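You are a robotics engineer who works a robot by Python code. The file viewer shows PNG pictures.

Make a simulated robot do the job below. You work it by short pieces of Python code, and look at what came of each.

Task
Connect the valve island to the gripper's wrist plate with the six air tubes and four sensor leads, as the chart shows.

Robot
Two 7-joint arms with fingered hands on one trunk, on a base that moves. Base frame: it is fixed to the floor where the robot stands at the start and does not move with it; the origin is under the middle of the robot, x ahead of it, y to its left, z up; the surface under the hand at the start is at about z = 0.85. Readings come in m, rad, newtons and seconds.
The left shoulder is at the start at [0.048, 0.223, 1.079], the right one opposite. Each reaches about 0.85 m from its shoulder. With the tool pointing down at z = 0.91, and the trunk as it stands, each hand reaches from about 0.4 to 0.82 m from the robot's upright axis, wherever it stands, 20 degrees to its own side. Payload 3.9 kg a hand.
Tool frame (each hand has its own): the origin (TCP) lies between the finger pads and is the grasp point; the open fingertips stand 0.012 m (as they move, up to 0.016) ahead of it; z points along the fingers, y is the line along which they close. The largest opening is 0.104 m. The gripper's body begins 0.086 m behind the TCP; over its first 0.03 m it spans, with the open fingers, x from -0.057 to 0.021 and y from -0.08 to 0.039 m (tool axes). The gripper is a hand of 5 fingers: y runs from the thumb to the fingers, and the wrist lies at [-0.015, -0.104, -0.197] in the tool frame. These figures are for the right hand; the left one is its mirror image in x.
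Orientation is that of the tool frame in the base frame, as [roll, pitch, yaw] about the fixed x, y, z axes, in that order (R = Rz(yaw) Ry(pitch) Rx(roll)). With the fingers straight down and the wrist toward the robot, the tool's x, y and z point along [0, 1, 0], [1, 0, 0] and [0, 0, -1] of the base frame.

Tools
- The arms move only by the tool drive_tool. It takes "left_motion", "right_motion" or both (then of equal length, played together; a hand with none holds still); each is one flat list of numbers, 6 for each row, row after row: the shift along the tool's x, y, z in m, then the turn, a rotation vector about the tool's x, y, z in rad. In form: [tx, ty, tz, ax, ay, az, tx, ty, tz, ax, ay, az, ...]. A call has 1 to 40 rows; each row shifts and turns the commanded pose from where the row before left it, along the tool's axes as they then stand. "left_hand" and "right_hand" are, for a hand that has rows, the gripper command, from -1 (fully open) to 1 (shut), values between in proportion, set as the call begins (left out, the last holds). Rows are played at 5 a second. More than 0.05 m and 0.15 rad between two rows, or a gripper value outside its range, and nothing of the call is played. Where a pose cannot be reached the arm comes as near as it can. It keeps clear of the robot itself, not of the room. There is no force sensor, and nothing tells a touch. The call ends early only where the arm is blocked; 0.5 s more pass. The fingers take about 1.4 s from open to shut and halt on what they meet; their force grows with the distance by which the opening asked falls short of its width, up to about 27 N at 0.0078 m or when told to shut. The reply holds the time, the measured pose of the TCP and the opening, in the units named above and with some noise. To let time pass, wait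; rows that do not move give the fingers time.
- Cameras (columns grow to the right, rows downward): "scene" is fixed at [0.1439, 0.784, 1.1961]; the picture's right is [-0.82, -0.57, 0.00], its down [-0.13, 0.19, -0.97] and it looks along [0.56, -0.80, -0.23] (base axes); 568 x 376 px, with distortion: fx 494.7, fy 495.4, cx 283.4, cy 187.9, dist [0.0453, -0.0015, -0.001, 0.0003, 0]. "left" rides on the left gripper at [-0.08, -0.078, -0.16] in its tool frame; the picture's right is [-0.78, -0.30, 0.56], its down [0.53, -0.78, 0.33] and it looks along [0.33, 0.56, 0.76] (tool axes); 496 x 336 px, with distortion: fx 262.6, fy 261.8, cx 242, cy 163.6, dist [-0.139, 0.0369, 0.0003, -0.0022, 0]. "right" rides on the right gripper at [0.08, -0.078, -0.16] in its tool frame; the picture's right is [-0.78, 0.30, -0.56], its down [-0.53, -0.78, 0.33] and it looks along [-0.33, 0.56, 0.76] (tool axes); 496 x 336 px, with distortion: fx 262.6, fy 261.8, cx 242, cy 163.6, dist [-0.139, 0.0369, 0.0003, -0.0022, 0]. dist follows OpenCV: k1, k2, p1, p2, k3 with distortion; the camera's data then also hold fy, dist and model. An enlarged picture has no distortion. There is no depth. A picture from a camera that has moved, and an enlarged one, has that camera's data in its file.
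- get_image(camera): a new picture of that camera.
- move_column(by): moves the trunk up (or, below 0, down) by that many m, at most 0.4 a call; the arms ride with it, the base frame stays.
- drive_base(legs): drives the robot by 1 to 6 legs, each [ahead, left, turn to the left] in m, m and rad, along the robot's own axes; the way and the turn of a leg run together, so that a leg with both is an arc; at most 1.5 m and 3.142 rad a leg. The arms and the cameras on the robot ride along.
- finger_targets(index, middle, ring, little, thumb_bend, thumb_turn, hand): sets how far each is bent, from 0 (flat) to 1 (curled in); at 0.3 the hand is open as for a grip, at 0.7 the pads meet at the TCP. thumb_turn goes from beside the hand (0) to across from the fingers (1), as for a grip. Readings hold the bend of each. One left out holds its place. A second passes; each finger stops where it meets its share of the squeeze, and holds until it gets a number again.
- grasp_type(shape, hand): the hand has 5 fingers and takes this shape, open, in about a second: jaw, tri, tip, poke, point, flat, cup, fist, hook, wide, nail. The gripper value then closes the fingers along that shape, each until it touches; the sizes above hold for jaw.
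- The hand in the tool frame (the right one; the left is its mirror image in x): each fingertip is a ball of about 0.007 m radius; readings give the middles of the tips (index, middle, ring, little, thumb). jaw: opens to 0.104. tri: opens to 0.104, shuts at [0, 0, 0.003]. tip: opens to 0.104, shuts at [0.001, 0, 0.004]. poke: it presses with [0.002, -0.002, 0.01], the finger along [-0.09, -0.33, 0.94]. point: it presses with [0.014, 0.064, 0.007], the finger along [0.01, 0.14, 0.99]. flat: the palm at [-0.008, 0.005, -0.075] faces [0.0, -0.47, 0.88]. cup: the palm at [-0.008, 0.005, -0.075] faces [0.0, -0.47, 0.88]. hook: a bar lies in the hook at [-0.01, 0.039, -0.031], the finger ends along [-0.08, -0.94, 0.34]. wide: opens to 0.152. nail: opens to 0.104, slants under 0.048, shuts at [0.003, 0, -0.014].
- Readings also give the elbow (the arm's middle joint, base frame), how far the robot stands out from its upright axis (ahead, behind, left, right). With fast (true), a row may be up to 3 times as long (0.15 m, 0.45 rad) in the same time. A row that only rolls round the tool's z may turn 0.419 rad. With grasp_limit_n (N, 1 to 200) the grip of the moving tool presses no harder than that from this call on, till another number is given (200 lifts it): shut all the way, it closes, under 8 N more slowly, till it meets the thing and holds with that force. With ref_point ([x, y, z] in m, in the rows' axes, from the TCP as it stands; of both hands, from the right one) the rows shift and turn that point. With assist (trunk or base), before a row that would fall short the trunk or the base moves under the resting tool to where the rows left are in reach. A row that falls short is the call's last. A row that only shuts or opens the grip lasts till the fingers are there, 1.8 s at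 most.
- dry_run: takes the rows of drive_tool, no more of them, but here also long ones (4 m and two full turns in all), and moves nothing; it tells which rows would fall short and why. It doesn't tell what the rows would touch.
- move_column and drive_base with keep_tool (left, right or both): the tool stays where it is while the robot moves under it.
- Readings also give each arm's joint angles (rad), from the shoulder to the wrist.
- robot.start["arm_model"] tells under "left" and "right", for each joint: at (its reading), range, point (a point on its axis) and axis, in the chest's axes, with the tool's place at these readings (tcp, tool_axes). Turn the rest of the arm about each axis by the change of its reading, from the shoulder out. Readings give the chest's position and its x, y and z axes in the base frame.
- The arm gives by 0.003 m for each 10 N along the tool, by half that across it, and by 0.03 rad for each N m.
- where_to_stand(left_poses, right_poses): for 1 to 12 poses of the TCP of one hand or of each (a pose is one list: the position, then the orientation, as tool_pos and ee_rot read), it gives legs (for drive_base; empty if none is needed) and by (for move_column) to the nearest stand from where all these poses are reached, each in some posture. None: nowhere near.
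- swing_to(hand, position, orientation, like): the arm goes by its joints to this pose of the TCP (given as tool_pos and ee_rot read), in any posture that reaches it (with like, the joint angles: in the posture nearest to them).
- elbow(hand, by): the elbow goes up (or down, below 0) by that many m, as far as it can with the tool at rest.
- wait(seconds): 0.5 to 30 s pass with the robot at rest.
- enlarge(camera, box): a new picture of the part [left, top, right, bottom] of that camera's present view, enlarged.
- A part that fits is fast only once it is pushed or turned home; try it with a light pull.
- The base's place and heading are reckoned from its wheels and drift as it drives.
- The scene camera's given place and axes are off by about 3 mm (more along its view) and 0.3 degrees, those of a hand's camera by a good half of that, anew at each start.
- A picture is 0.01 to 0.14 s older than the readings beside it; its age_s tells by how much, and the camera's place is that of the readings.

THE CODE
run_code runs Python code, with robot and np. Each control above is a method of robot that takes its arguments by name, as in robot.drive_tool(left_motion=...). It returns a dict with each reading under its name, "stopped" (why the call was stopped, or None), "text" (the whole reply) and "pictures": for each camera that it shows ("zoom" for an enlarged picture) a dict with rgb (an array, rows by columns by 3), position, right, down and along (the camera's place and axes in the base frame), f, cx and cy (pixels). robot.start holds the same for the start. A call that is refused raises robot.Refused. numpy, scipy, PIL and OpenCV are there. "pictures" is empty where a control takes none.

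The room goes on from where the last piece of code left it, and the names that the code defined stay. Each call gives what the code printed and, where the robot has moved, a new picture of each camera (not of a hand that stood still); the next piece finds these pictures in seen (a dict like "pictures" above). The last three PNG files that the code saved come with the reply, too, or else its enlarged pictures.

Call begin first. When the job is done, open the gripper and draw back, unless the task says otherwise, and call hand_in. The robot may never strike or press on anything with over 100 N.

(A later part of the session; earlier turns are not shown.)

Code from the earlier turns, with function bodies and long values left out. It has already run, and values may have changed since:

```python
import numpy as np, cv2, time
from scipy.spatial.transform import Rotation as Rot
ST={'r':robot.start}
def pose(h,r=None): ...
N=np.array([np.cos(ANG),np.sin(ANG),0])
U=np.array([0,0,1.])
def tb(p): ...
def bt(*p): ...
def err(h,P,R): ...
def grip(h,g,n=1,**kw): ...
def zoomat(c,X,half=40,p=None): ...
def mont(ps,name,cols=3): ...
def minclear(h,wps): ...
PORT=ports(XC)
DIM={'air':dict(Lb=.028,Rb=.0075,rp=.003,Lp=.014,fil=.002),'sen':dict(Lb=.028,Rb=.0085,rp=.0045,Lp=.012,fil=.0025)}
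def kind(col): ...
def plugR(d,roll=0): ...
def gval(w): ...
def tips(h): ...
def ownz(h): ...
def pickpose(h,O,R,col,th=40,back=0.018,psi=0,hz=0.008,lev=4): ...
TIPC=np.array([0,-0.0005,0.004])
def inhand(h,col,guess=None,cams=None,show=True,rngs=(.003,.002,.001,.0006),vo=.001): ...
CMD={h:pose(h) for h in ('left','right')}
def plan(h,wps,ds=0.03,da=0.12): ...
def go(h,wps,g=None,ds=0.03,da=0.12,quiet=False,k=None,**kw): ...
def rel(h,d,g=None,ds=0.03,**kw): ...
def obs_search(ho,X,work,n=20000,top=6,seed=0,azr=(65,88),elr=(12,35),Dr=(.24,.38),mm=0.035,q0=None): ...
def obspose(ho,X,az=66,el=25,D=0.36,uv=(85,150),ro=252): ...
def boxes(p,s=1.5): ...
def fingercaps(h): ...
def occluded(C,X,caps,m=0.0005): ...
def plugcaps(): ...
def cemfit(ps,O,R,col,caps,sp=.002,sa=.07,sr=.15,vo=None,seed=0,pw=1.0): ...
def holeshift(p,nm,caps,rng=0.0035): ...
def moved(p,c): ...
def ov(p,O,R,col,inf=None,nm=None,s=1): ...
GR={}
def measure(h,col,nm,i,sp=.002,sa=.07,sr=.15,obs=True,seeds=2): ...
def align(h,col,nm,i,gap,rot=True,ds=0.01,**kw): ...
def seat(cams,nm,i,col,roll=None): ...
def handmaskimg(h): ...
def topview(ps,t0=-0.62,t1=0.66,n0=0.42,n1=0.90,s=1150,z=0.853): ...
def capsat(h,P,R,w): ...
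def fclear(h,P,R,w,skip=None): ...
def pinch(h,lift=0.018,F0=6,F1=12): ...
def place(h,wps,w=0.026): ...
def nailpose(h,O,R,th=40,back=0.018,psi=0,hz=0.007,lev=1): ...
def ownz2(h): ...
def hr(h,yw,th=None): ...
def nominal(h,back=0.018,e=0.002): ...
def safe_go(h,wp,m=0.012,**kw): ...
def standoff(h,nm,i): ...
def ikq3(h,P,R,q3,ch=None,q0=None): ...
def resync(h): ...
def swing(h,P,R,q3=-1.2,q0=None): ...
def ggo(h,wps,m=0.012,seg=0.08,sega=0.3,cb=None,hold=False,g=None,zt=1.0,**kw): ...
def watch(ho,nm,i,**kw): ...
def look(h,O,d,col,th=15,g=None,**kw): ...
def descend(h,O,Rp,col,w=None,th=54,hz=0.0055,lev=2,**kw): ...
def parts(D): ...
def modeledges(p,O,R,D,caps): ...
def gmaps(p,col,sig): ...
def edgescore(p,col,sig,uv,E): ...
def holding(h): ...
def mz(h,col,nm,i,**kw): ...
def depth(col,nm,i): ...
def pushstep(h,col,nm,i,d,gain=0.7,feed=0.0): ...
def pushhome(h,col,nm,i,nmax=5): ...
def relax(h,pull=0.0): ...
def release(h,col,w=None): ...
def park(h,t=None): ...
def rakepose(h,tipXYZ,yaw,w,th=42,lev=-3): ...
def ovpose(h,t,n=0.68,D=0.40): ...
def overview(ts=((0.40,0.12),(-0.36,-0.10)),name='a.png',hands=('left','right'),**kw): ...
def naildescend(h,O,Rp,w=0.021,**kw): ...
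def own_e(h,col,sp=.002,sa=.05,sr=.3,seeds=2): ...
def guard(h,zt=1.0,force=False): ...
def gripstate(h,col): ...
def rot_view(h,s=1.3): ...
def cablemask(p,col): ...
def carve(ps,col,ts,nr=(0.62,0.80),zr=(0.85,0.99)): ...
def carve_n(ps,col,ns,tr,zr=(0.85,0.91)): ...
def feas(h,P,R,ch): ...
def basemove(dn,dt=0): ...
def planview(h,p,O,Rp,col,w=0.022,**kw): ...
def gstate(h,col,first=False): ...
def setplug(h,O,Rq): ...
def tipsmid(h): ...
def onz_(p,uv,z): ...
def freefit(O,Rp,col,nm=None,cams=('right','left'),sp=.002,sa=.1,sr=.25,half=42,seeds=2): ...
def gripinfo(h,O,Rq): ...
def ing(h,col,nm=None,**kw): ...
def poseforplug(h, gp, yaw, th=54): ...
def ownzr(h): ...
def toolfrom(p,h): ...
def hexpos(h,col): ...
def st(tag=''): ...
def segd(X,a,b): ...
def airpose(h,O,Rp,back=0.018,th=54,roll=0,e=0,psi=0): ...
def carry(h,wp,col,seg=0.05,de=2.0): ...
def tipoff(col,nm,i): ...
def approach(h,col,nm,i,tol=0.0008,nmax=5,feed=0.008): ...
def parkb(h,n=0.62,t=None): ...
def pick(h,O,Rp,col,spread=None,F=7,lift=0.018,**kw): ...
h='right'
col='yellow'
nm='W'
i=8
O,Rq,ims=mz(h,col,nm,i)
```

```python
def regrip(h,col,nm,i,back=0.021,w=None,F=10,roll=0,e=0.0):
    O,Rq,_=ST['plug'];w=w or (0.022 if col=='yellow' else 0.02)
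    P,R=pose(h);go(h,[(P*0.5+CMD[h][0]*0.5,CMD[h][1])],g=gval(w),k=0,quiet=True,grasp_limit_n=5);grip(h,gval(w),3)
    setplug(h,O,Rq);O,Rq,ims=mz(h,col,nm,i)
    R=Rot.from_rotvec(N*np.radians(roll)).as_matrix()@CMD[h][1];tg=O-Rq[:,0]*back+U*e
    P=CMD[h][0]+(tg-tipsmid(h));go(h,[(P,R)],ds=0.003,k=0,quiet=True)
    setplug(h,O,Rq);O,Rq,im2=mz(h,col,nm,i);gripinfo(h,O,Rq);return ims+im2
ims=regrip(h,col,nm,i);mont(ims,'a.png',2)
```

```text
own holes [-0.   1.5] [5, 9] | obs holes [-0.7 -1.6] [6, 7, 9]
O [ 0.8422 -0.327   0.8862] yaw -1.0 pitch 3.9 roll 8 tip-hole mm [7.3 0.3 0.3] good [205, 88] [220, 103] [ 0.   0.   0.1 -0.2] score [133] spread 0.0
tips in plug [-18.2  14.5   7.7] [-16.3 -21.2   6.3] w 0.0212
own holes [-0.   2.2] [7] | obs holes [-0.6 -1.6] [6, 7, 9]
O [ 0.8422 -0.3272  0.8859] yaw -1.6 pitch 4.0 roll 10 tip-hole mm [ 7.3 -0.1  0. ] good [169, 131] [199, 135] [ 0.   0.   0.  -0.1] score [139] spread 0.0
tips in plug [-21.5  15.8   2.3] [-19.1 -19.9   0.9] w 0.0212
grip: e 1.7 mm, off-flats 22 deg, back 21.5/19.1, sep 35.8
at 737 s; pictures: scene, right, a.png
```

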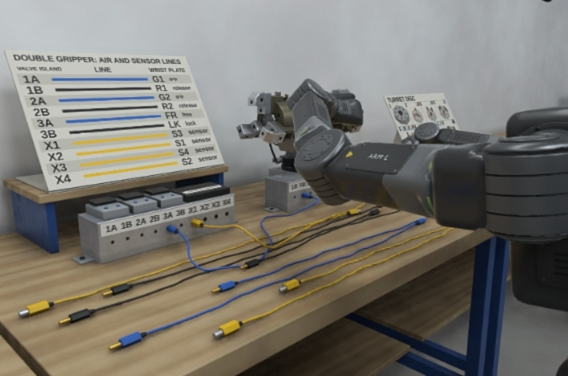

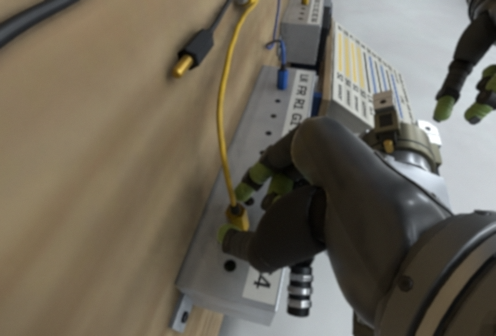

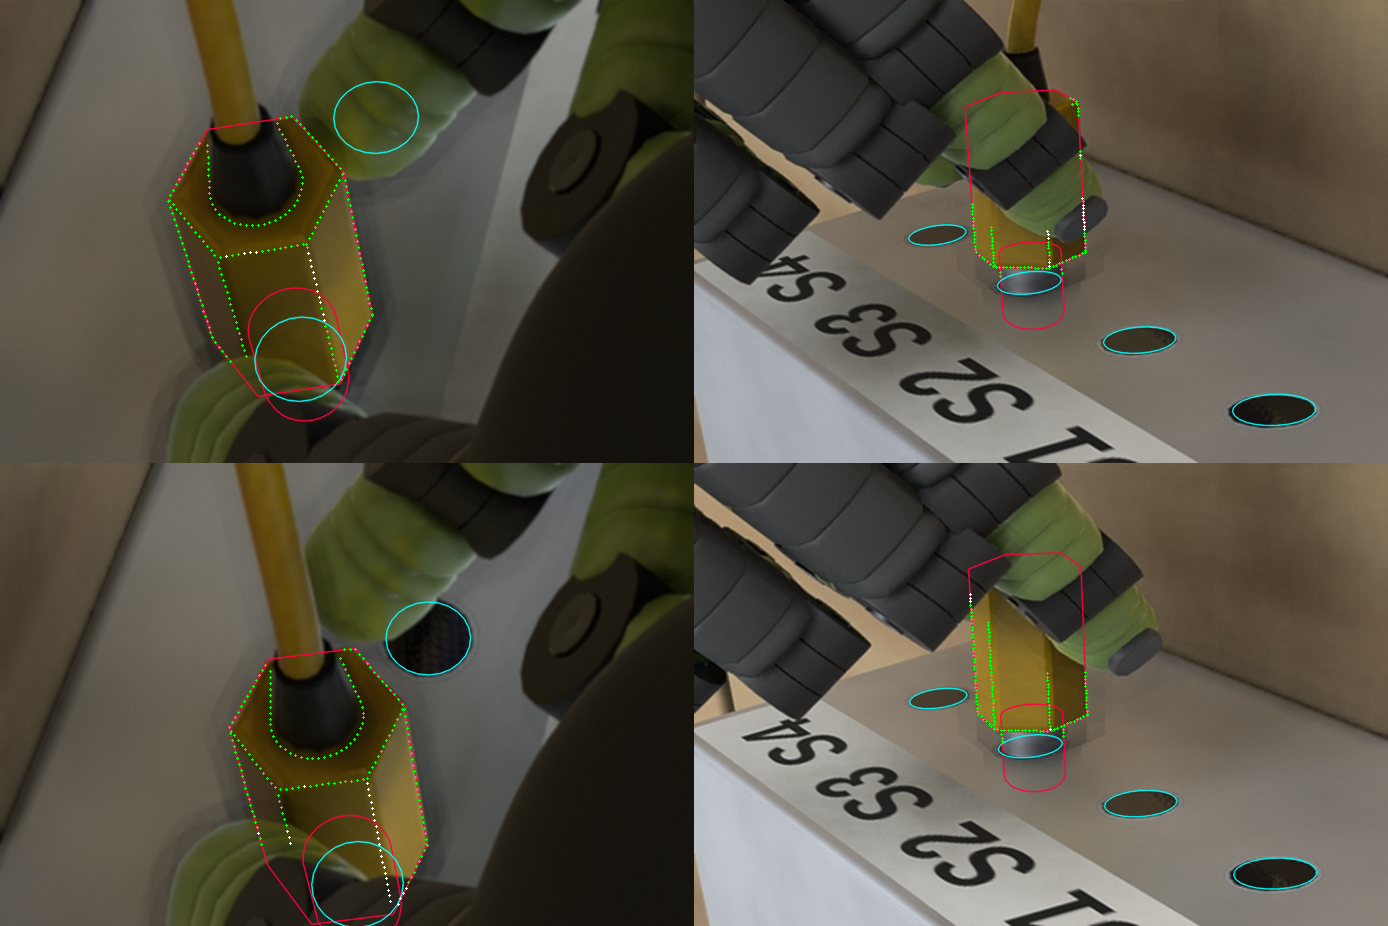

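```python
def rollto(h,O,Rq,roll,back=0.021,e=0.0):
    Pc,Rcm=CMD[h];dR=Rot.from_rotvec(N*np.radians(roll)).as_matrix();m=tipsmid(h);tg=O-Rq[:,0]*back+U*e
    wp=[(tg+dR@(Pc-m),dR@Rcm)];print(minclear(h,wp));go(h,wp,ds=0.003,da=0.05,k=0,quiet=True);setplug(h,O,Rq)
O,Rq,_=ST['plug'];rollto(h,O,Rq,-14)
O,Rq,ims=mz(h,col,nm,i);gripinfo(h,O,Rq)
grip(h,1,grasp_limit_n=8);O,Rq,im2=mz(h,col,nm,i);gripinfo(h,O,Rq);mont(ims+im2,'a.png',2)
```

```text
[('plate', (0.017, 5)), ('table', (0.019, 0)), ('fix2', (0.035, 11))]
own holes [-1.6  2.2] [7] | obs holes [-0.6 -1.6] [6, 7, 9]
O [ 0.842  -0.327   0.8862] yaw -1.6 pitch 3.2 roll 10 tip-hole mm [7.1 0.1 0.2] good [134, 112] [150, 121] [ 0.   0.   0.1 -0.1] score [114] spread 0.0
tips in plug [-21.5  17.7  -6.2] [-18.6 -17.2   1.1] w 0.0214
grip: e -2.5 mm, off-flats 9 deg, back 21.5/18.6, sep 35.8
own holes [-0.6  2.8] [7] | obs holes [-0.6 -1.5] [6, 7, 9]
O [ 0.8416 -0.327   0.8862] yaw -1.6 pitch 2.4 roll 10 tip-hole mm [6.7 0.1 0. ] good [121, 133] [142, 138] [ 0. -0.  0. -0.] score [114] spread 0.0
tips in plug [-22.    6.7  -6.1] [-18.2 -17.4   1.2] w 0.006
grip: e -3.9 mm, off-flats 4 deg, back 22.0/18.2, sep 25.5
at 740 s; pictures: scene, right, a.png
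```

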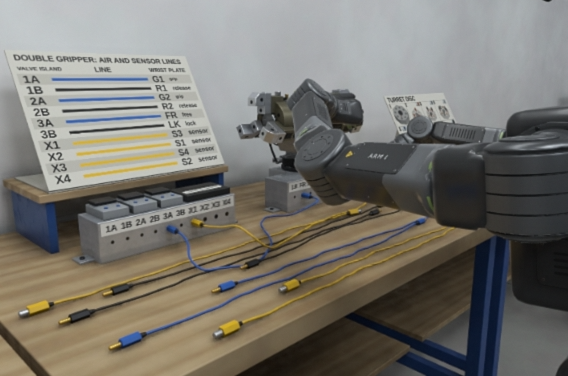

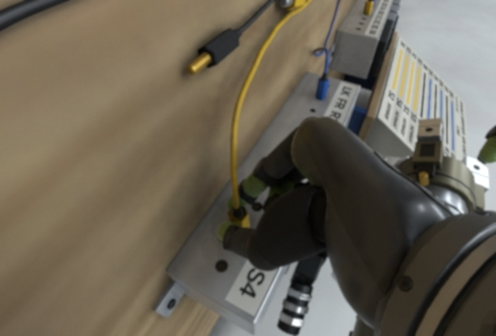

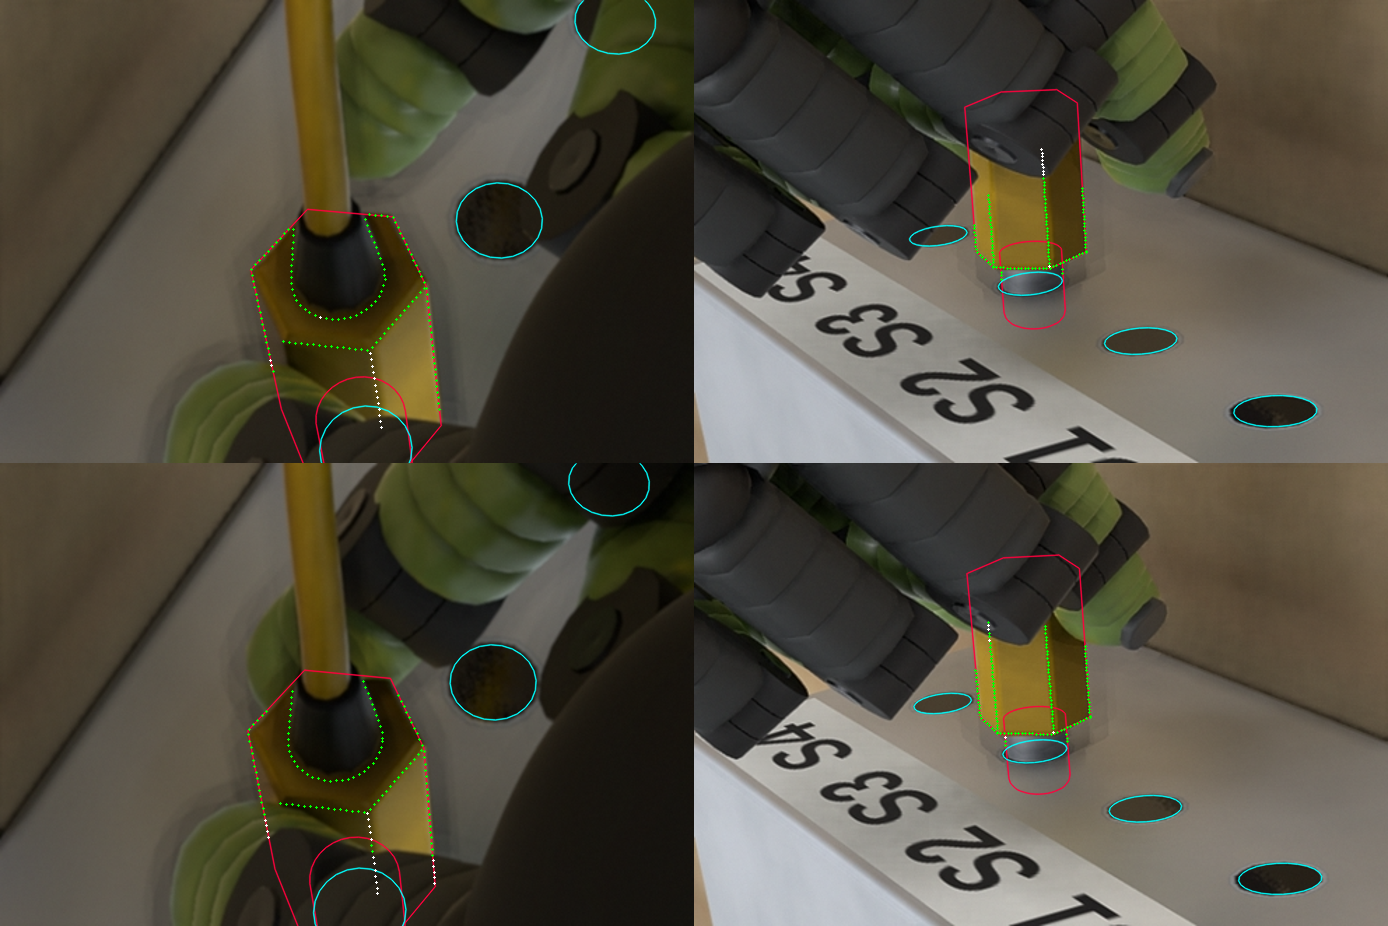

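```python
ims=pushhome(h,col,nm,i);mont(ims,'a.png',2)
```

```text
right at [ 0.8232 -0.3273  0.882 ] err mm [1.5 1.5 2.8] deg [ 0.1 -0.1  0.1] w 0.0021
own holes [0.2 3.1] [7] | obs holes [-0.8 -1.6] [6, 7]
O [ 0.8431 -0.3313  0.8868] yaw -2.8 pitch -0.8 roll -3 tip-hole mm [ 8.3 -4.5 -0.1] good [19, 76] [25, 87] [ 0.  -0.  -0.2 -0.1] score [30] spread 0.0
tips in plug [-18.8   2.3  -9.2] [-19.4  -7.7  -6.1] w 0.0021
>> remaining 4.7 lag 1.5
right at [ 0.8263 -0.3262  0.881 ] err mm [4.1 2.  3.5] deg [ 0.  -0.1  0.1] w 0.0017
own holes [0.2 1.5] [7] | obs holes [-0.8 -1.5] [6, 7]
O [ 0.8438 -0.3325  0.8861] yaw -2.1 pitch -2.2 roll -7 tip-hole mm [ 8.9 -5.5 -1.1] good [15, 60] [23, 62] [-0.  -0.  -0.1 -0. ] score [33] spread 0.0
tips in plug [-18.    4.   -9.5] [-17.7  -4.7  -6.2] w 0.0017
>> remaining 4.0 lag 4.1
right at [ 0.8307 -0.3257  0.8795] err mm [4.7 3.1 4.9] deg [ 0.  -0.2  0.2] w 0.0018
own holes [0.5 4. ] [7] | obs holes [-0.8 -1.4] [6, 7]
O [ 0.8447 -0.3349  0.8847] yaw -3.5 pitch -3.1 roll -7 tip-hole mm [ 9.8 -8.2 -2.8] good [12, 31] [29, 35] [-0.   0.  -0.  -0.1] score [19] spread 0.0
tips in plug [-14.6   6.6  -9.7] [-13.7  -2.1  -7.9] w 0.0018
>> remaining 3.1 lag 4.7
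right at [ 0.8355 -0.3249  0.8797] err mm [4.  3.9 5.4] deg [ 0.  -0.2  0.2] w 0.0018
own holes [-1.8  2.2] [9] | obs holes [-2.8 -0.8] [6, 7]
O [ 0.8488 -0.3327  0.8847] yaw -5.1 pitch -3.4 roll -8 tip-hole mm [13.9 -6.4 -2.8] good [20, 16] [40, 34] [-0. -0. -0.  0.] score [12] spread 0.0
tips in plug [-13.9   4.9  -9.5] [-12.7  -3.7  -7.8] w 0.0018
>> remaining -1.0 lag 4.0
at 744 s; pictures: scene, right, a.png
```

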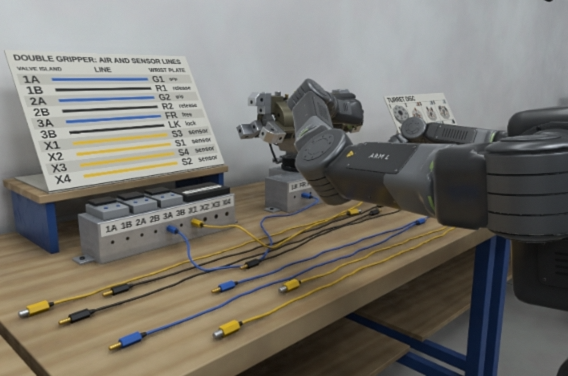

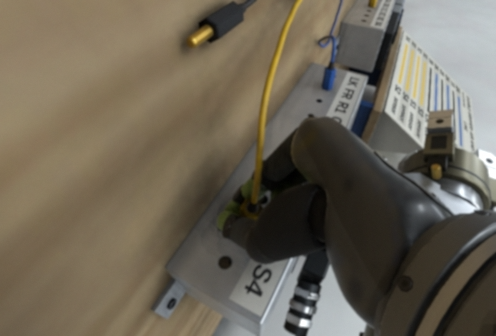

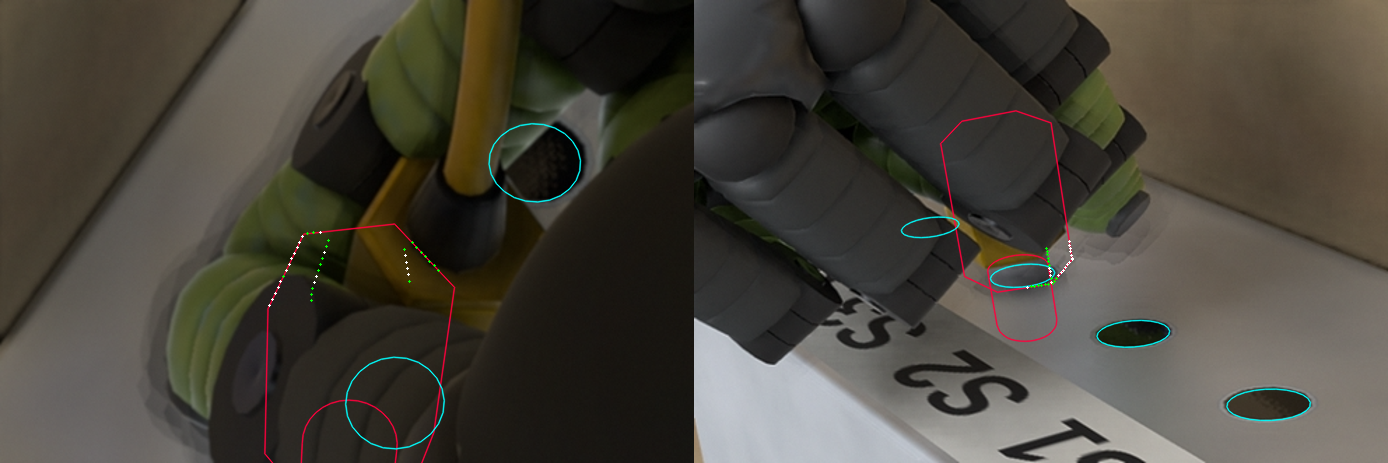

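```python
P,R=pose(h);go(h,[(P*0.8+CMD[h][0]*0.2,CMD[h][1])],g=gval(0.028),k=0,quiet=True,grasp_limit_n=5);grip(h,gval(0.028),4)
a=ownz(h);b=zoomat('left',PORT[nm][i]-0.015*N,42);print(tips(h),err(h,*CMD[h]));mont([a,b],'a.png')
```

```text
(array([ 0.8351, -0.3055,  0.8732]), array([ 0.8359, -0.3508,  0.8824])) (array([0.003 , 0.0016, 0.0007]), array([-0.0631,  0.1127,  0.2283]))
at 746 s; pictures: scene, right, a.png
```

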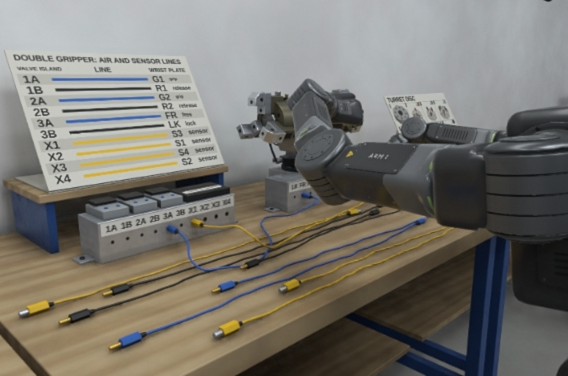

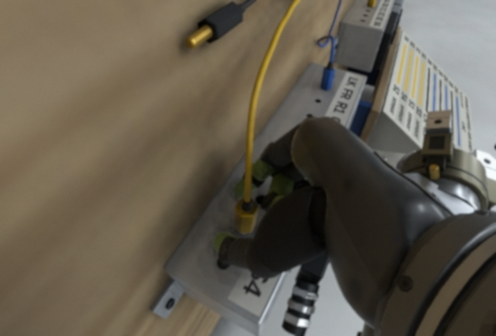

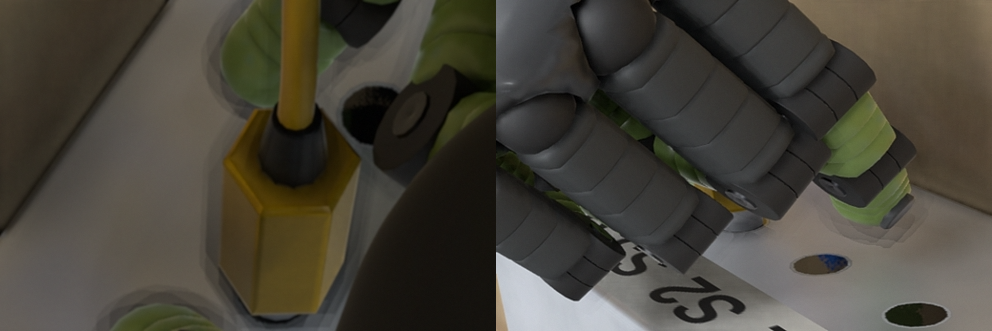

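```python
Oq=PORT[nm][i]-0.0055*N;Rq=plugR(N,np.radians(10))
R=hr(h,0);P=Oq-N*0.021-R@TIPC
go(h,[(CMD[h][0]+bt(-0.008,0,0.005),None),(P,R)],ds=0.004,da=0.05,k=0)
setplug(h,Oq,Rq);O,Rq,ims=measure(h,col,nm,i,sp=.002,sa=.05,sr=.3,seeds=2);gripinfo(h,O,Rq);print(hexpos(h,col)[:4]);setplug(h,O,Rq);mont(ims,'a.png')
```

```text
right at [ 0.8188 -0.3276  0.8883] err mm [-0.7  0.5  0.8] deg [ 0.2 -0.1 -0. ] w 0.0257
own holes [0.4 3.2] [7] | obs holes [-0.2 -0.7] [6, 7, 9]
O [ 0.8409 -0.327   0.8873] yaw -2.4 pitch -4.0 roll -4 tip-hole mm [ 6.  -0.  -0.4] good [174, 122] [192, 136] [ 0.  -0.   0.  -0.1] score [138, 137] spread 0.0
tips in plug [-19.8  19.6  -2.1] [-18.7 -23.5  -2.5] w 0.0257
grip: e -2.3 mm, off-flats -25 deg, back 19.8/18.7, sep 43.1
(np.float64(-2.4854346462186463), np.float64(-24.57929389603402), np.float64(-4.1024008083080545), np.float64(-2.5047532832539887))
at 749 s; pictures: scene, right, a.png
```

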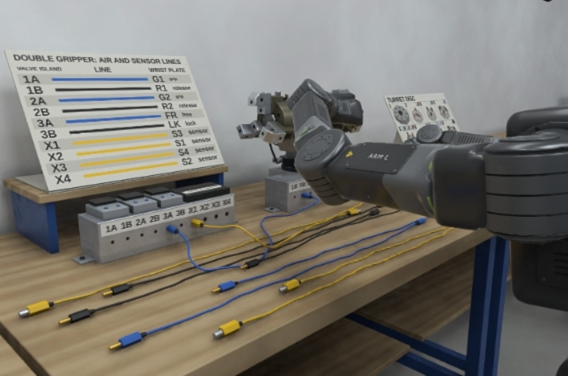

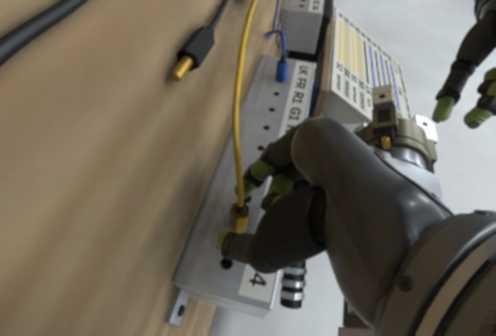

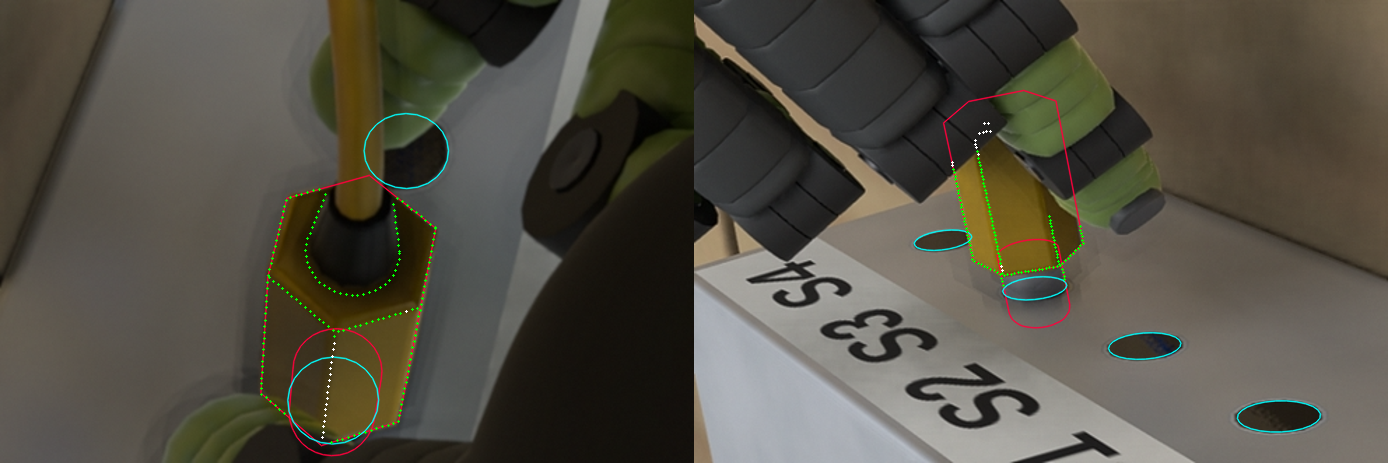

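```python
_measure=measure
import io,contextlib,re
def mz(h,col,nm,i,**kw):
    a=dict(sp=.0015,sa=.04,sr=.12,seeds=1);a.update(kw);g0=GR[h];pl=ST.get('plug')
    b=io.StringIO()
    with contextlib.redirect_stdout(b): O,Rq,ims=measure(h,col,nm,i,**a)
    t=b.getvalue();sc=int(re.search(r'score \[(-?\d+)',t).group(1))
    if sc<55:
        GR[h]=g0
        if pl is not None and depth_(pl,col,nm,i)>0.002: setplug(h,pl[0],pl[1])
        b=io.StringIO()
        with contextlib.redirect_stdout(b): O,Rq,ims=measure(h,col,nm,i,sp=.003,sa=.08,sr=.3,seeds=2)
        t=b.getvalue();sc=int(re.search(r'score \[(-?\d+)',t).group(1))
    ST['score']=sc;L=t.split('\n');print(L[1].split(' spread')[0][L[1].index('yaw'):],'|',L[2][13:], '' if 'no holes' not in L[0] else L[0]);return O,Rq,ims
def depth_(pl,col,nm,i): return (pl[0]-PORT[nm][i])@N+DIM[kind(col)]['Lp']
def pushhome(h,col,nm,i,nmax=6,F=12,smax=0.005):
    Lp=DIM[kind(col)]['Lp'];ims=None;sg=1 if h=='left' else -1
    for k in range(nmax):
        rem=Lp-depth(col,nm,i);step=float(np.clip(rem+0.001,0.002,smax));O,Rq,_=ST['plug'];off=tb(O-Rq[:,0]*0.02-PORT[nm][i])
        c=np.clip(-0.6*off[1:],-0.0012,0.0012);rel(h,(step,c[0]+sg*0.0003,c[1]),ds=0.002,k=0,grasp_limit_n=F,quiet=True)
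        ims=mz(h,col,nm,i)[2];lag=err(h,*CMD[h])[0][0];rem=Lp-depth(col,nm,i);O,Rq,_=ST['plug'];m=plugR(Rq[:,0]).T@(tipsmid(h)-O)
        print('>> remaining %.1f lag %.1f hold %.1f e %.1f back %.1f'%(rem*1000,lag*1000,holding(h)*1000,m[2]*1000,-m[0]*1000))
        if holding(h)<0.018 or ST['score']<45 or abs(m[2])>0.0055: print('SLIP?');break
        if rem<0.0005 or lag>0.0075 or -m[0]<0.0115: break
    return ims
rel(h,(-0.001,0.0015,0.0022),ds=0.002,k=0,quiet=True);setplug(h,O,Rq)
grip(h,1,grasp_limit_n=8);O,Rq,ims=mz(h,col,nm,i);gripinfo(h,O,Rq)
ims+=pushhome(h,col,nm,i);mont(ims,'a.png',2)
```

```text
yaw -6.1 pitch -4.7 roll -1 tip-hole mm [ 5.8 -0.9 -0.7] good [125, 130] [139, 133] [ 0.   0.   0.1 -0.1] score [114] | [-20.9   9.5  -0.8] [-18.9 -16.4   0.1] w 0.0075 
grip: e -0.5 mm, off-flats 29 deg, back 20.9/18.9, sep 26.1
yaw -6.6 pitch -5.3 roll -1 tip-hole mm [ 6.1 -1.4 -1. ] good [119, 124] [127, 124] [ 0.  -0.   0.  -0.1] score [108] | [-19.3   7.7  -1.6] [-17.4 -14.2  -1.9] w 0.007 
>> remaining 6.8 lag 2.2 hold 22.0 e -1.7 back 18.4
right at [ 0.8239 -0.3279  0.8861] err mm [ 3.2 -0.7  2.8] deg [ 0.1 -0.  -0.1] w 0.0072
yaw -8.4 pitch -5.9 roll 1 tip-hole mm [ 6.4 -3.1 -1.3] good [118, 103] [126, 105] [ 0.1  0.   0.1 -0.2] score [97] | [-15.7   7.7  -5. ] [-13.9 -12.8  -5.5] w 0.0072 
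>> remaining 6.4 lag 3.2 hold 20.5 e -5.2 back 14.8
right at [ 0.8284 -0.3291  0.8838] err mm [ 3.7 -0.8  3.9] deg [ 0.1 -0.2 -0.1] w 0.0079
yaw -7.8 pitch -5.7 roll 2 tip-hole mm [ 7.2 -3.6 -1.7] good [110, 88] [120, 89] [ 0.  -0.  -0.  -0.1] score [89] | [-12.4   6.8  -7.3] [-12.1 -11.5  -7.7] w 0.0079 
>> remaining 5.6 lag 3.7 hold 18.3 e -7.5 back 12.2
SLIP?
at 754 s; pictures: scene, right, a.png
```

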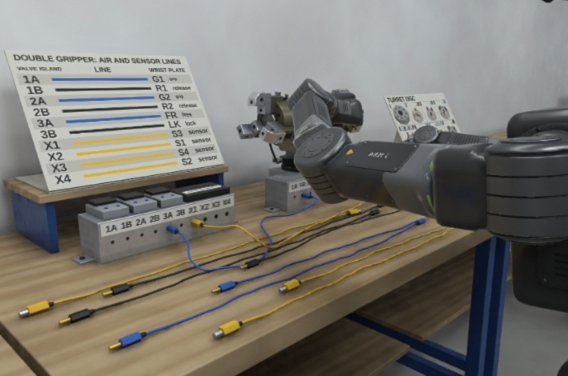

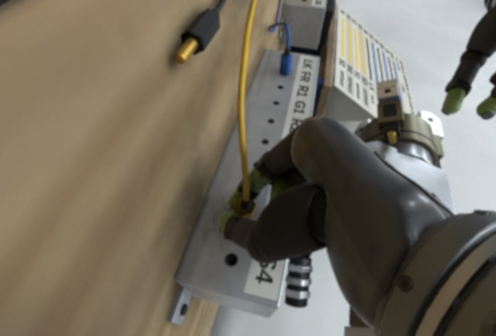

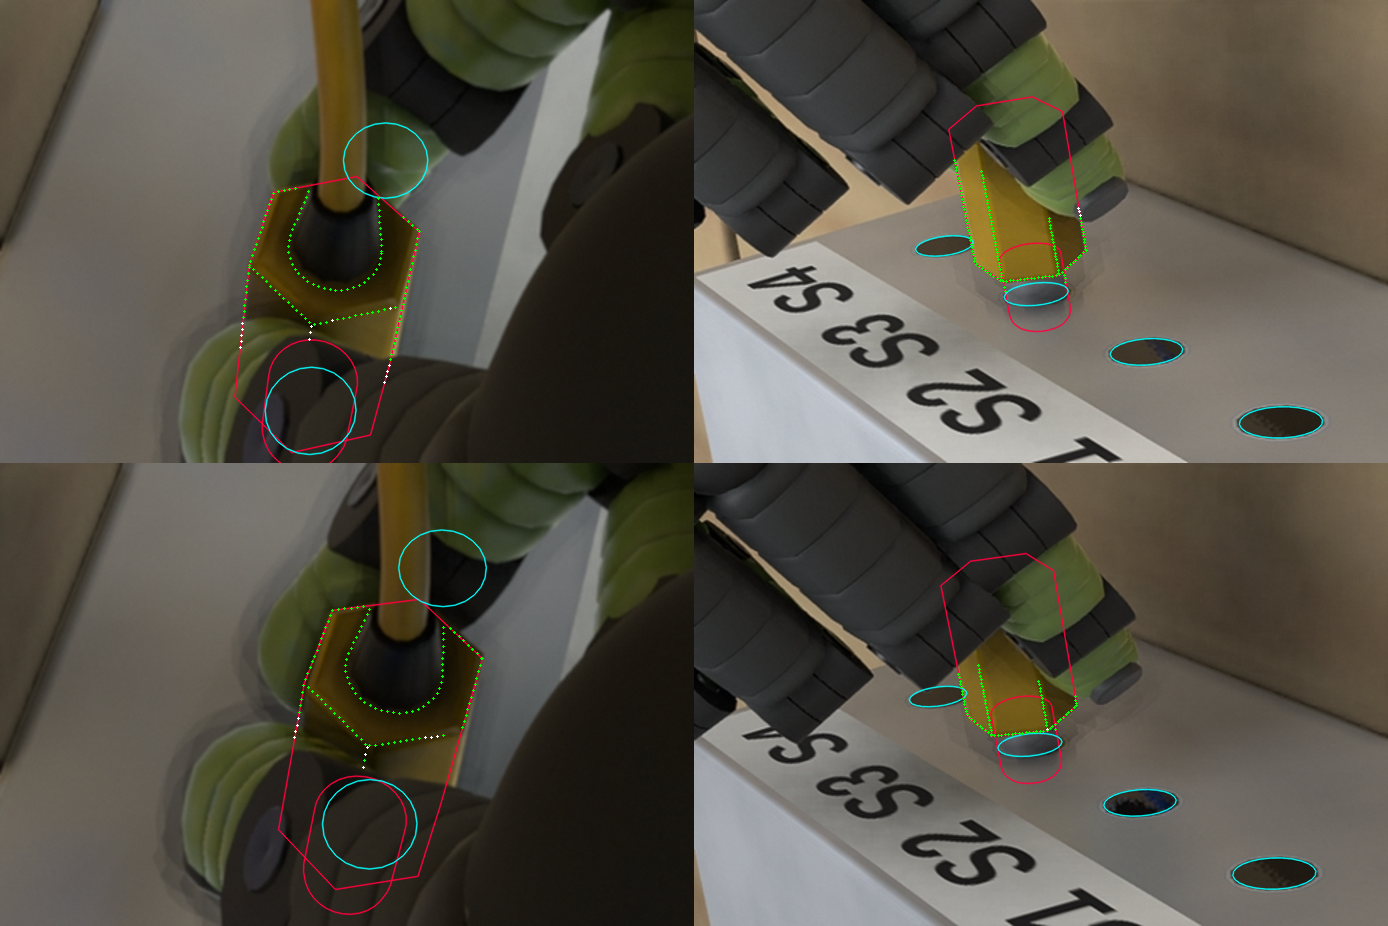

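```python
def reopen(h,col,nm,i,back=0.021,w=None,R=None,e=0.0003):
    O,Rq,_=ST['plug'];w=w or (0.024 if col=='yellow' else 0.021)
    P,_=pose(h);go(h,[(P*0.8+CMD[h][0]*0.2,CMD[h][1])],g=gval(w),k=0,quiet=True,grasp_limit_n=5);grip(h,gval(w),4)
    R=CMD[h][1] if R is None else R
    go(h,[(O-Rq[:,0]*back+U*e-R@TIPC,R)],ds=0.003,da=0.05,k=0,quiet=True)
    for k in range(3):
        setplug(h,O,Rq);O,Rq,ims=mz(h,col,nm,i);s=hexpos(h,col);setplug(h,O,Rq)
        Pp,Rp_=toolfrom(ownz(h),h);d=tb(O-Rq[:,0]*back+U*e-(Pp+Rp_@TIPC));print('  to go',(d*1000).round(1),'hexpos e %.1f'%s[0])
        if abs(d[2])<0.0009 and abs(d[1])<0.002 and abs(d[0])<0.002: break
        rel(h,d*0.8,ds=0.003,k=0,quiet=True)
    return ims
def straighten(h,col,nm,i,n=4,tol=1.6,pull=0.0003):
    for k in range(n):
        O,Rq,_=ST['plug'];a=tb(Rq[:,0])[1:]
        if np.degrees(np.linalg.norm(a))<tol: break
        L=depth(col,nm,i)*0.5+(PORT[nm][i]-tipsmid(h))@N;c=np.clip(a*L*0.9,-0.002,0.002)
        rel(h,(-pull,c[0],c[1]),ds=0.002,k=0,quiet=True);mz(h,col,nm,i)
    return mz(h,col,nm,i)[2]
ims=reopen(h,col,nm,i,R=hr(h,0));mont(ims,'a.png')
```

```text
yaw -4.1 pitch -3.3 roll 2 tip-hole mm [ 7.2 -1.7 -0.4] good [146, 110] [155, 115] [ 0.1  0.1  0.3 -0.2] score [117] | [-21.5  20.8   2.8] [-19.3 -17.9   2. ] w 0.0256 
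  to go [-1.5 -0.5 -1.6] hexpos e 0.8
yaw -2.7 pitch -2.6 roll -3 tip-hole mm [ 7.1 -0.8 -0.2] good [144, 118] [164, 132] [ 0.1  0.1  0.3 -0.2] score [122] | [-21.6  18.5   0.9] [-20.3 -20.2   0. ] w 0.0256 
  to go [-1.2  0.7  0. ] hexpos e -0.1
at 758 s; pictures: scene, right, a.png
```

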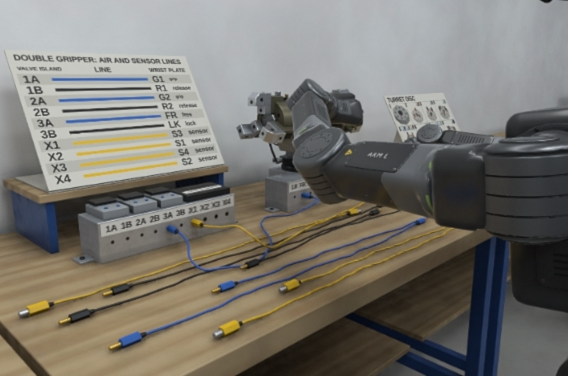

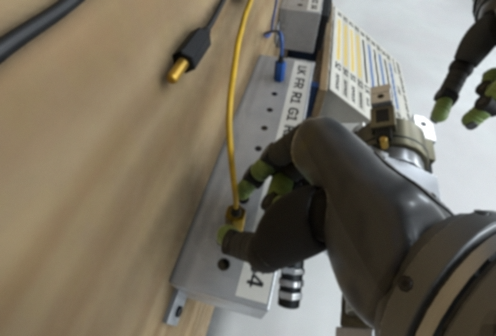

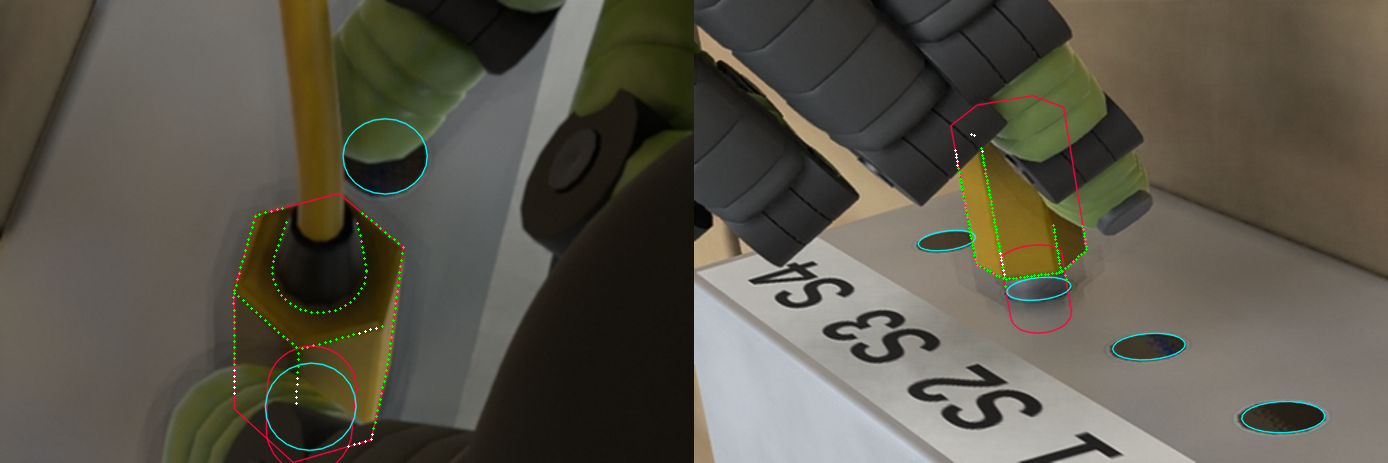

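```python
rel(h,(-0.001,0.0007,0.0003),ds=0.002,k=0,quiet=True)
grip(h,1,grasp_limit_n=9);O,Rq,ims=mz(h,col,nm,i);gripinfo(h,O,Rq)
ims+=straighten(h,col,nm,i);mont(ims,'a.png',2);print(hexpos(h,col)[:4]);setplug(h,*ST['plug'][:2])
```

```text
yaw -3.6 pitch -1.3 roll -3 tip-hole mm [ 6.7 -1.   0.1] good [124, 135] [130, 148] [ 0.1  0.   0.2 -0.2] score [117] | [-23.3  10.2   0.2] [-22.3 -16.8   1. ] w 0.0133 
grip: e 0.5 mm, off-flats -28 deg, back 23.3/22.3, sep 27.1
yaw -1.9 pitch -1.9 roll 3 tip-hole mm [ 7.  -1.5 -0.4] good [122, 138] [135, 139] [ 0.1  0.   0.2 -0.2] score [118] | [-21.7  10.2  -0.2] [-21.  -16.2   1. ] w 0.0128 
yaw -0.4 pitch -0.6 roll 3 tip-hole mm [ 6.7 -1.3 -0.3] good [134, 139] [162, 142] [ 0.1  0.   0.2 -0.1] score [127] | [-21.5  10.3   1.2] [-21.6 -16.7   1. ] w 0.0114 
yaw -0.2 pitch -0.5 roll 3 tip-hole mm [ 6.7 -1.1 -0.3] good [134, 139] [160, 143] [ 0.1  0.   0.2 -0.2] score [127] | [-21.5  10.2   1.2] [-21.7 -16.8   1. ] w 0.0114 
(np.float64(-0.2720543819134807), np.float64(-29.214722644828296), np.float64(-0.40107575985366206), np.float64(0.2622477809315807))
at 762 s; pictures: scene, right, a.png
```

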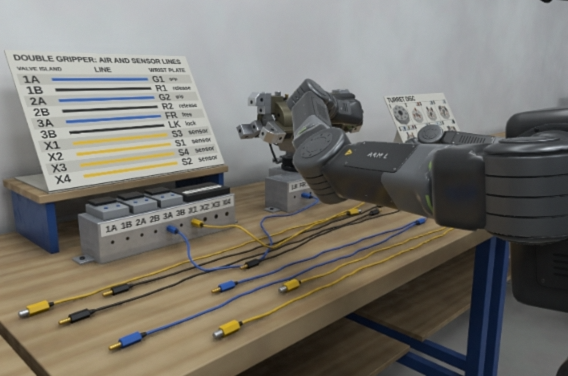

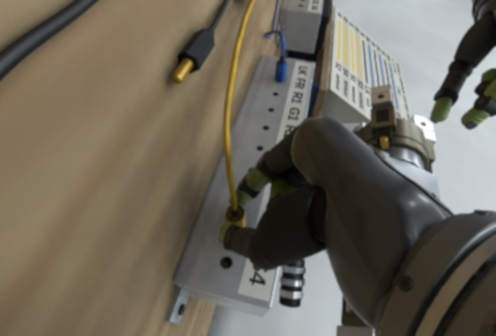

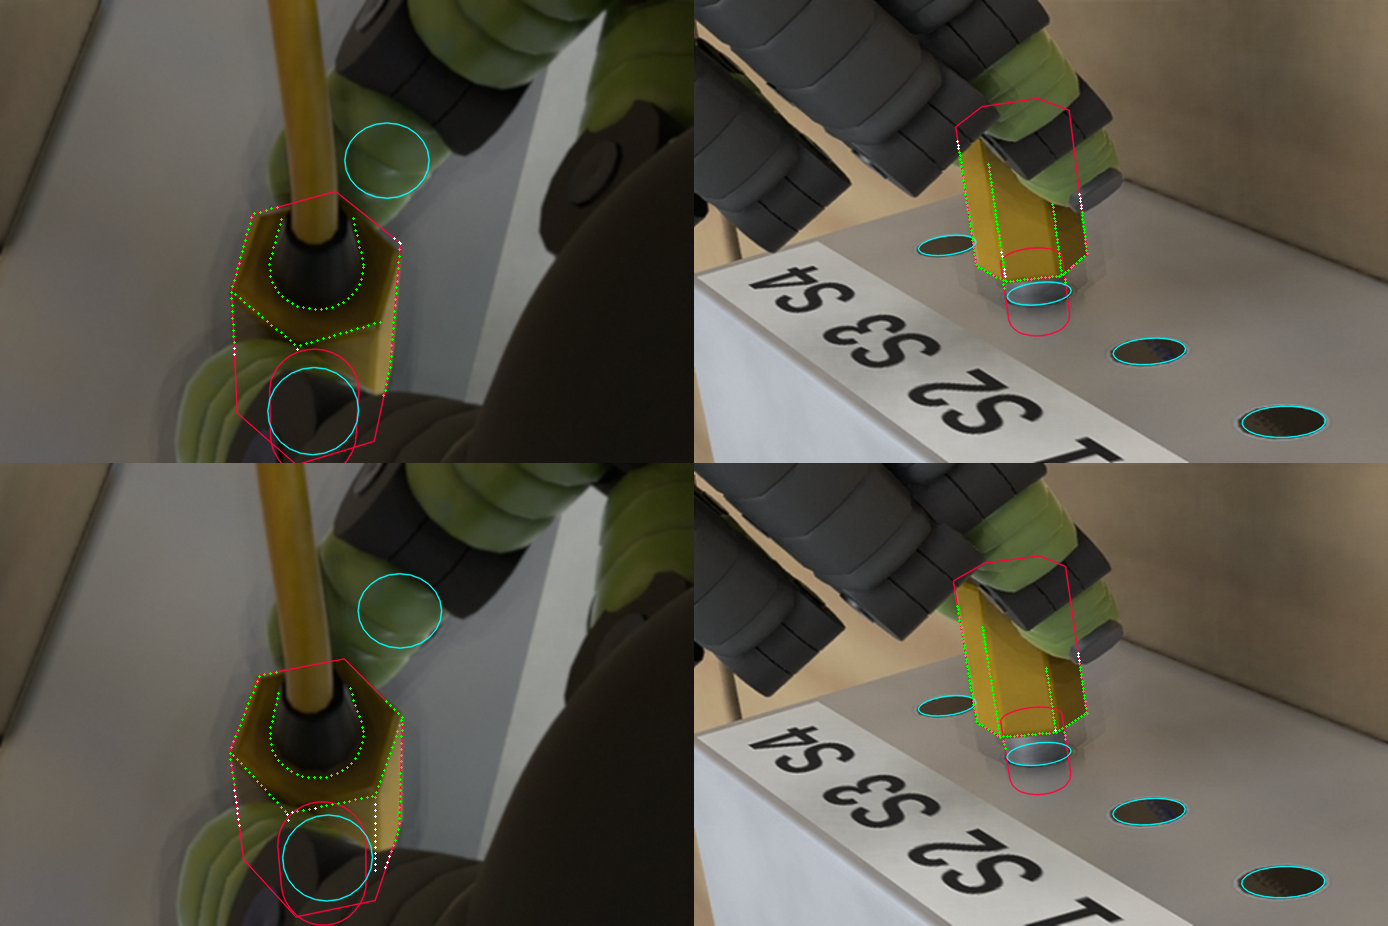

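```python
def pushhome(h,col,nm,i,nmax=7,F=14,smax=0.003,minback=0.0115):
    Lp=DIM[kind(col)]['Lp'];ims=None;sg=1 if h=='left' else -1
    for k in range(nmax):
        rem=Lp-depth(col,nm,i);step=float(np.clip(rem+0.001,0.002,smax));O,Rq,_=ST['plug'];a=tb(Rq[:,0])[1:]
        if np.degrees(np.linalg.norm(a))>3.5: step=0.0
        c=np.clip(a*0.028*0.8,-0.0015,0.0015);rel(h,(step,c[0]+sg*0.1*step,c[1]),ds=0.002,k=0,grasp_limit_n=F,quiet=True)
        ims=mz(h,col,nm,i)[2];lag=err(h,*CMD[h])[0][0];rem=Lp-depth(col,nm,i);O,Rq,_=ST['plug'];m=plugR(Rq[:,0]).T@(tipsmid(h)-O)
        print('>> remaining %.1f lag %.1f hold %.1f e %.1f back %.1f'%(rem*1000,lag*1000,holding(h)*1000,m[2]*1000,-m[0]*1000))
        if holding(h)<0.018 or ST['score']<45 or abs(m[2])>0.005: print('SLIP?');break
        if rem<0.0005 or lag>0.0075 or -m[0]<minback: break
    return ims
ims=pushhome(h,col,nm,i);mont(ims,'a.png',2)
```

```text
yaw 0.1 pitch -0.4 roll 5 tip-hole mm [ 7.  -1.2 -0.4] good [135, 139] [154, 142] [ 0.1  0.   0.2 -0.1] score [126] | [-20.7   8.8  -0.4] [-21.6 -16.1  -0.1] w 0.012 
>> remaining 6.0 lag 0.3 hold 24.9 e -0.2 back 21.1
right at [ 0.8187 -0.3292  0.8828] err mm [2.8 0.1 5.4] deg [ 0.1 -0.5 -0. ] w 0.0064
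yaw 0.9 pitch -7.5 roll -2 tip-hole mm [ 9.4 -5.3 -3.2] good [6, 178] [10, 180] [ 0.   0.  -0.1  0.1] score [68] | [-26.5   2.1  -9.5] [-23.5  -4.6  -5.3] w 0.0064 
>> remaining 3.5 lag 2.8 hold 8.4 e -7.4 back 25.0
SLIP?
at 764 s; pictures: scene, right, a.png
```

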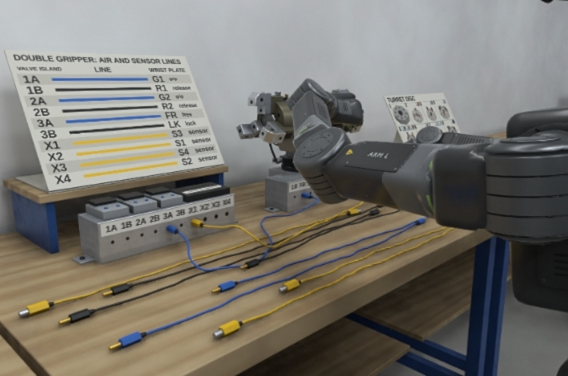

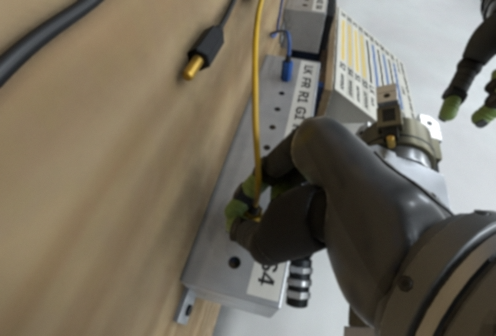

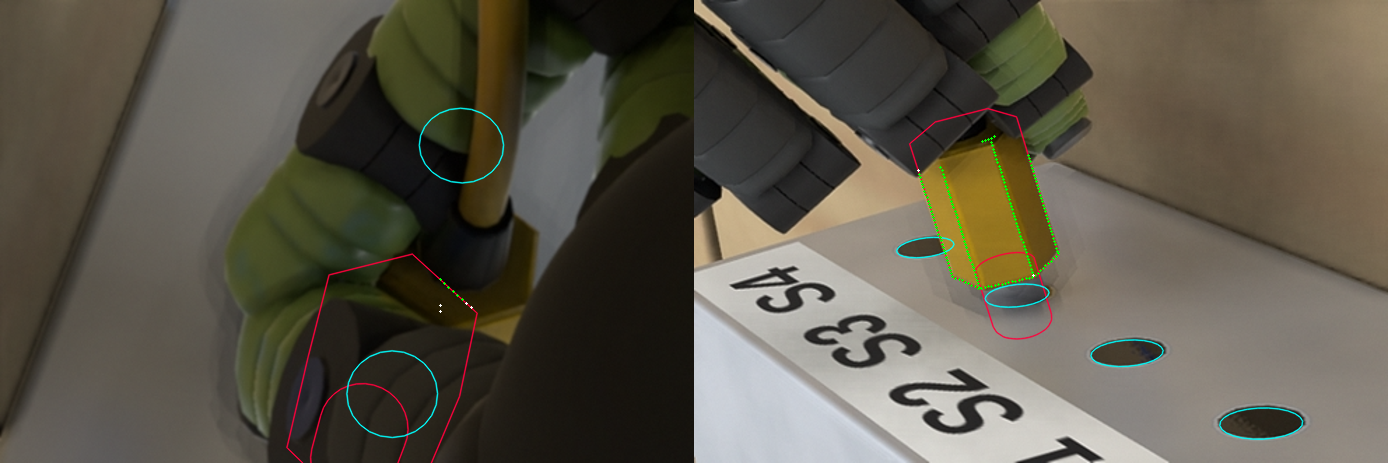

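```python
ST['plug']=(PORT[nm][i]-0.006*N,plugR(N),None)
P,_=pose(h);go(h,[(P*0.8+CMD[h][0]*0.2,CMD[h][1])],g=gval(0.026),k=0,quiet=True,grasp_limit_n=5);grip(h,gval(0.026),4)
ims=reopen(h,col,nm,i,back=0.036,R=hr(h,0),e=0.0);mont(ims,'a.png')
```

```text
yaw -4.7 pitch -4.4 roll -4 tip-hole mm [ 6.  -1.3 -0.4] good [126, 247] [138, 250] [ 0.  -0.   0.1 -0.1] score [166] | [-35.3  16.7  -2.5] [-32.3 -22.   -2.9] w 0.0238 
  to go [-2.9  2.9  3.3] hexpos e -3.5
yaw -5.8 pitch -5.0 roll -4 tip-hole mm [ 6.1 -2.  -0.8] good [100, 254] [107, 257] [ 0.  -0.   0.1 -0.1] score [162] | [-39.6  18.7  -1. ] [-35.8 -19.9  -1.3] w 0.0238 
  to go [-0.6 -0.1  0.7] hexpos e -1.7
at 771 s; pictures: scene, right, a.png
```

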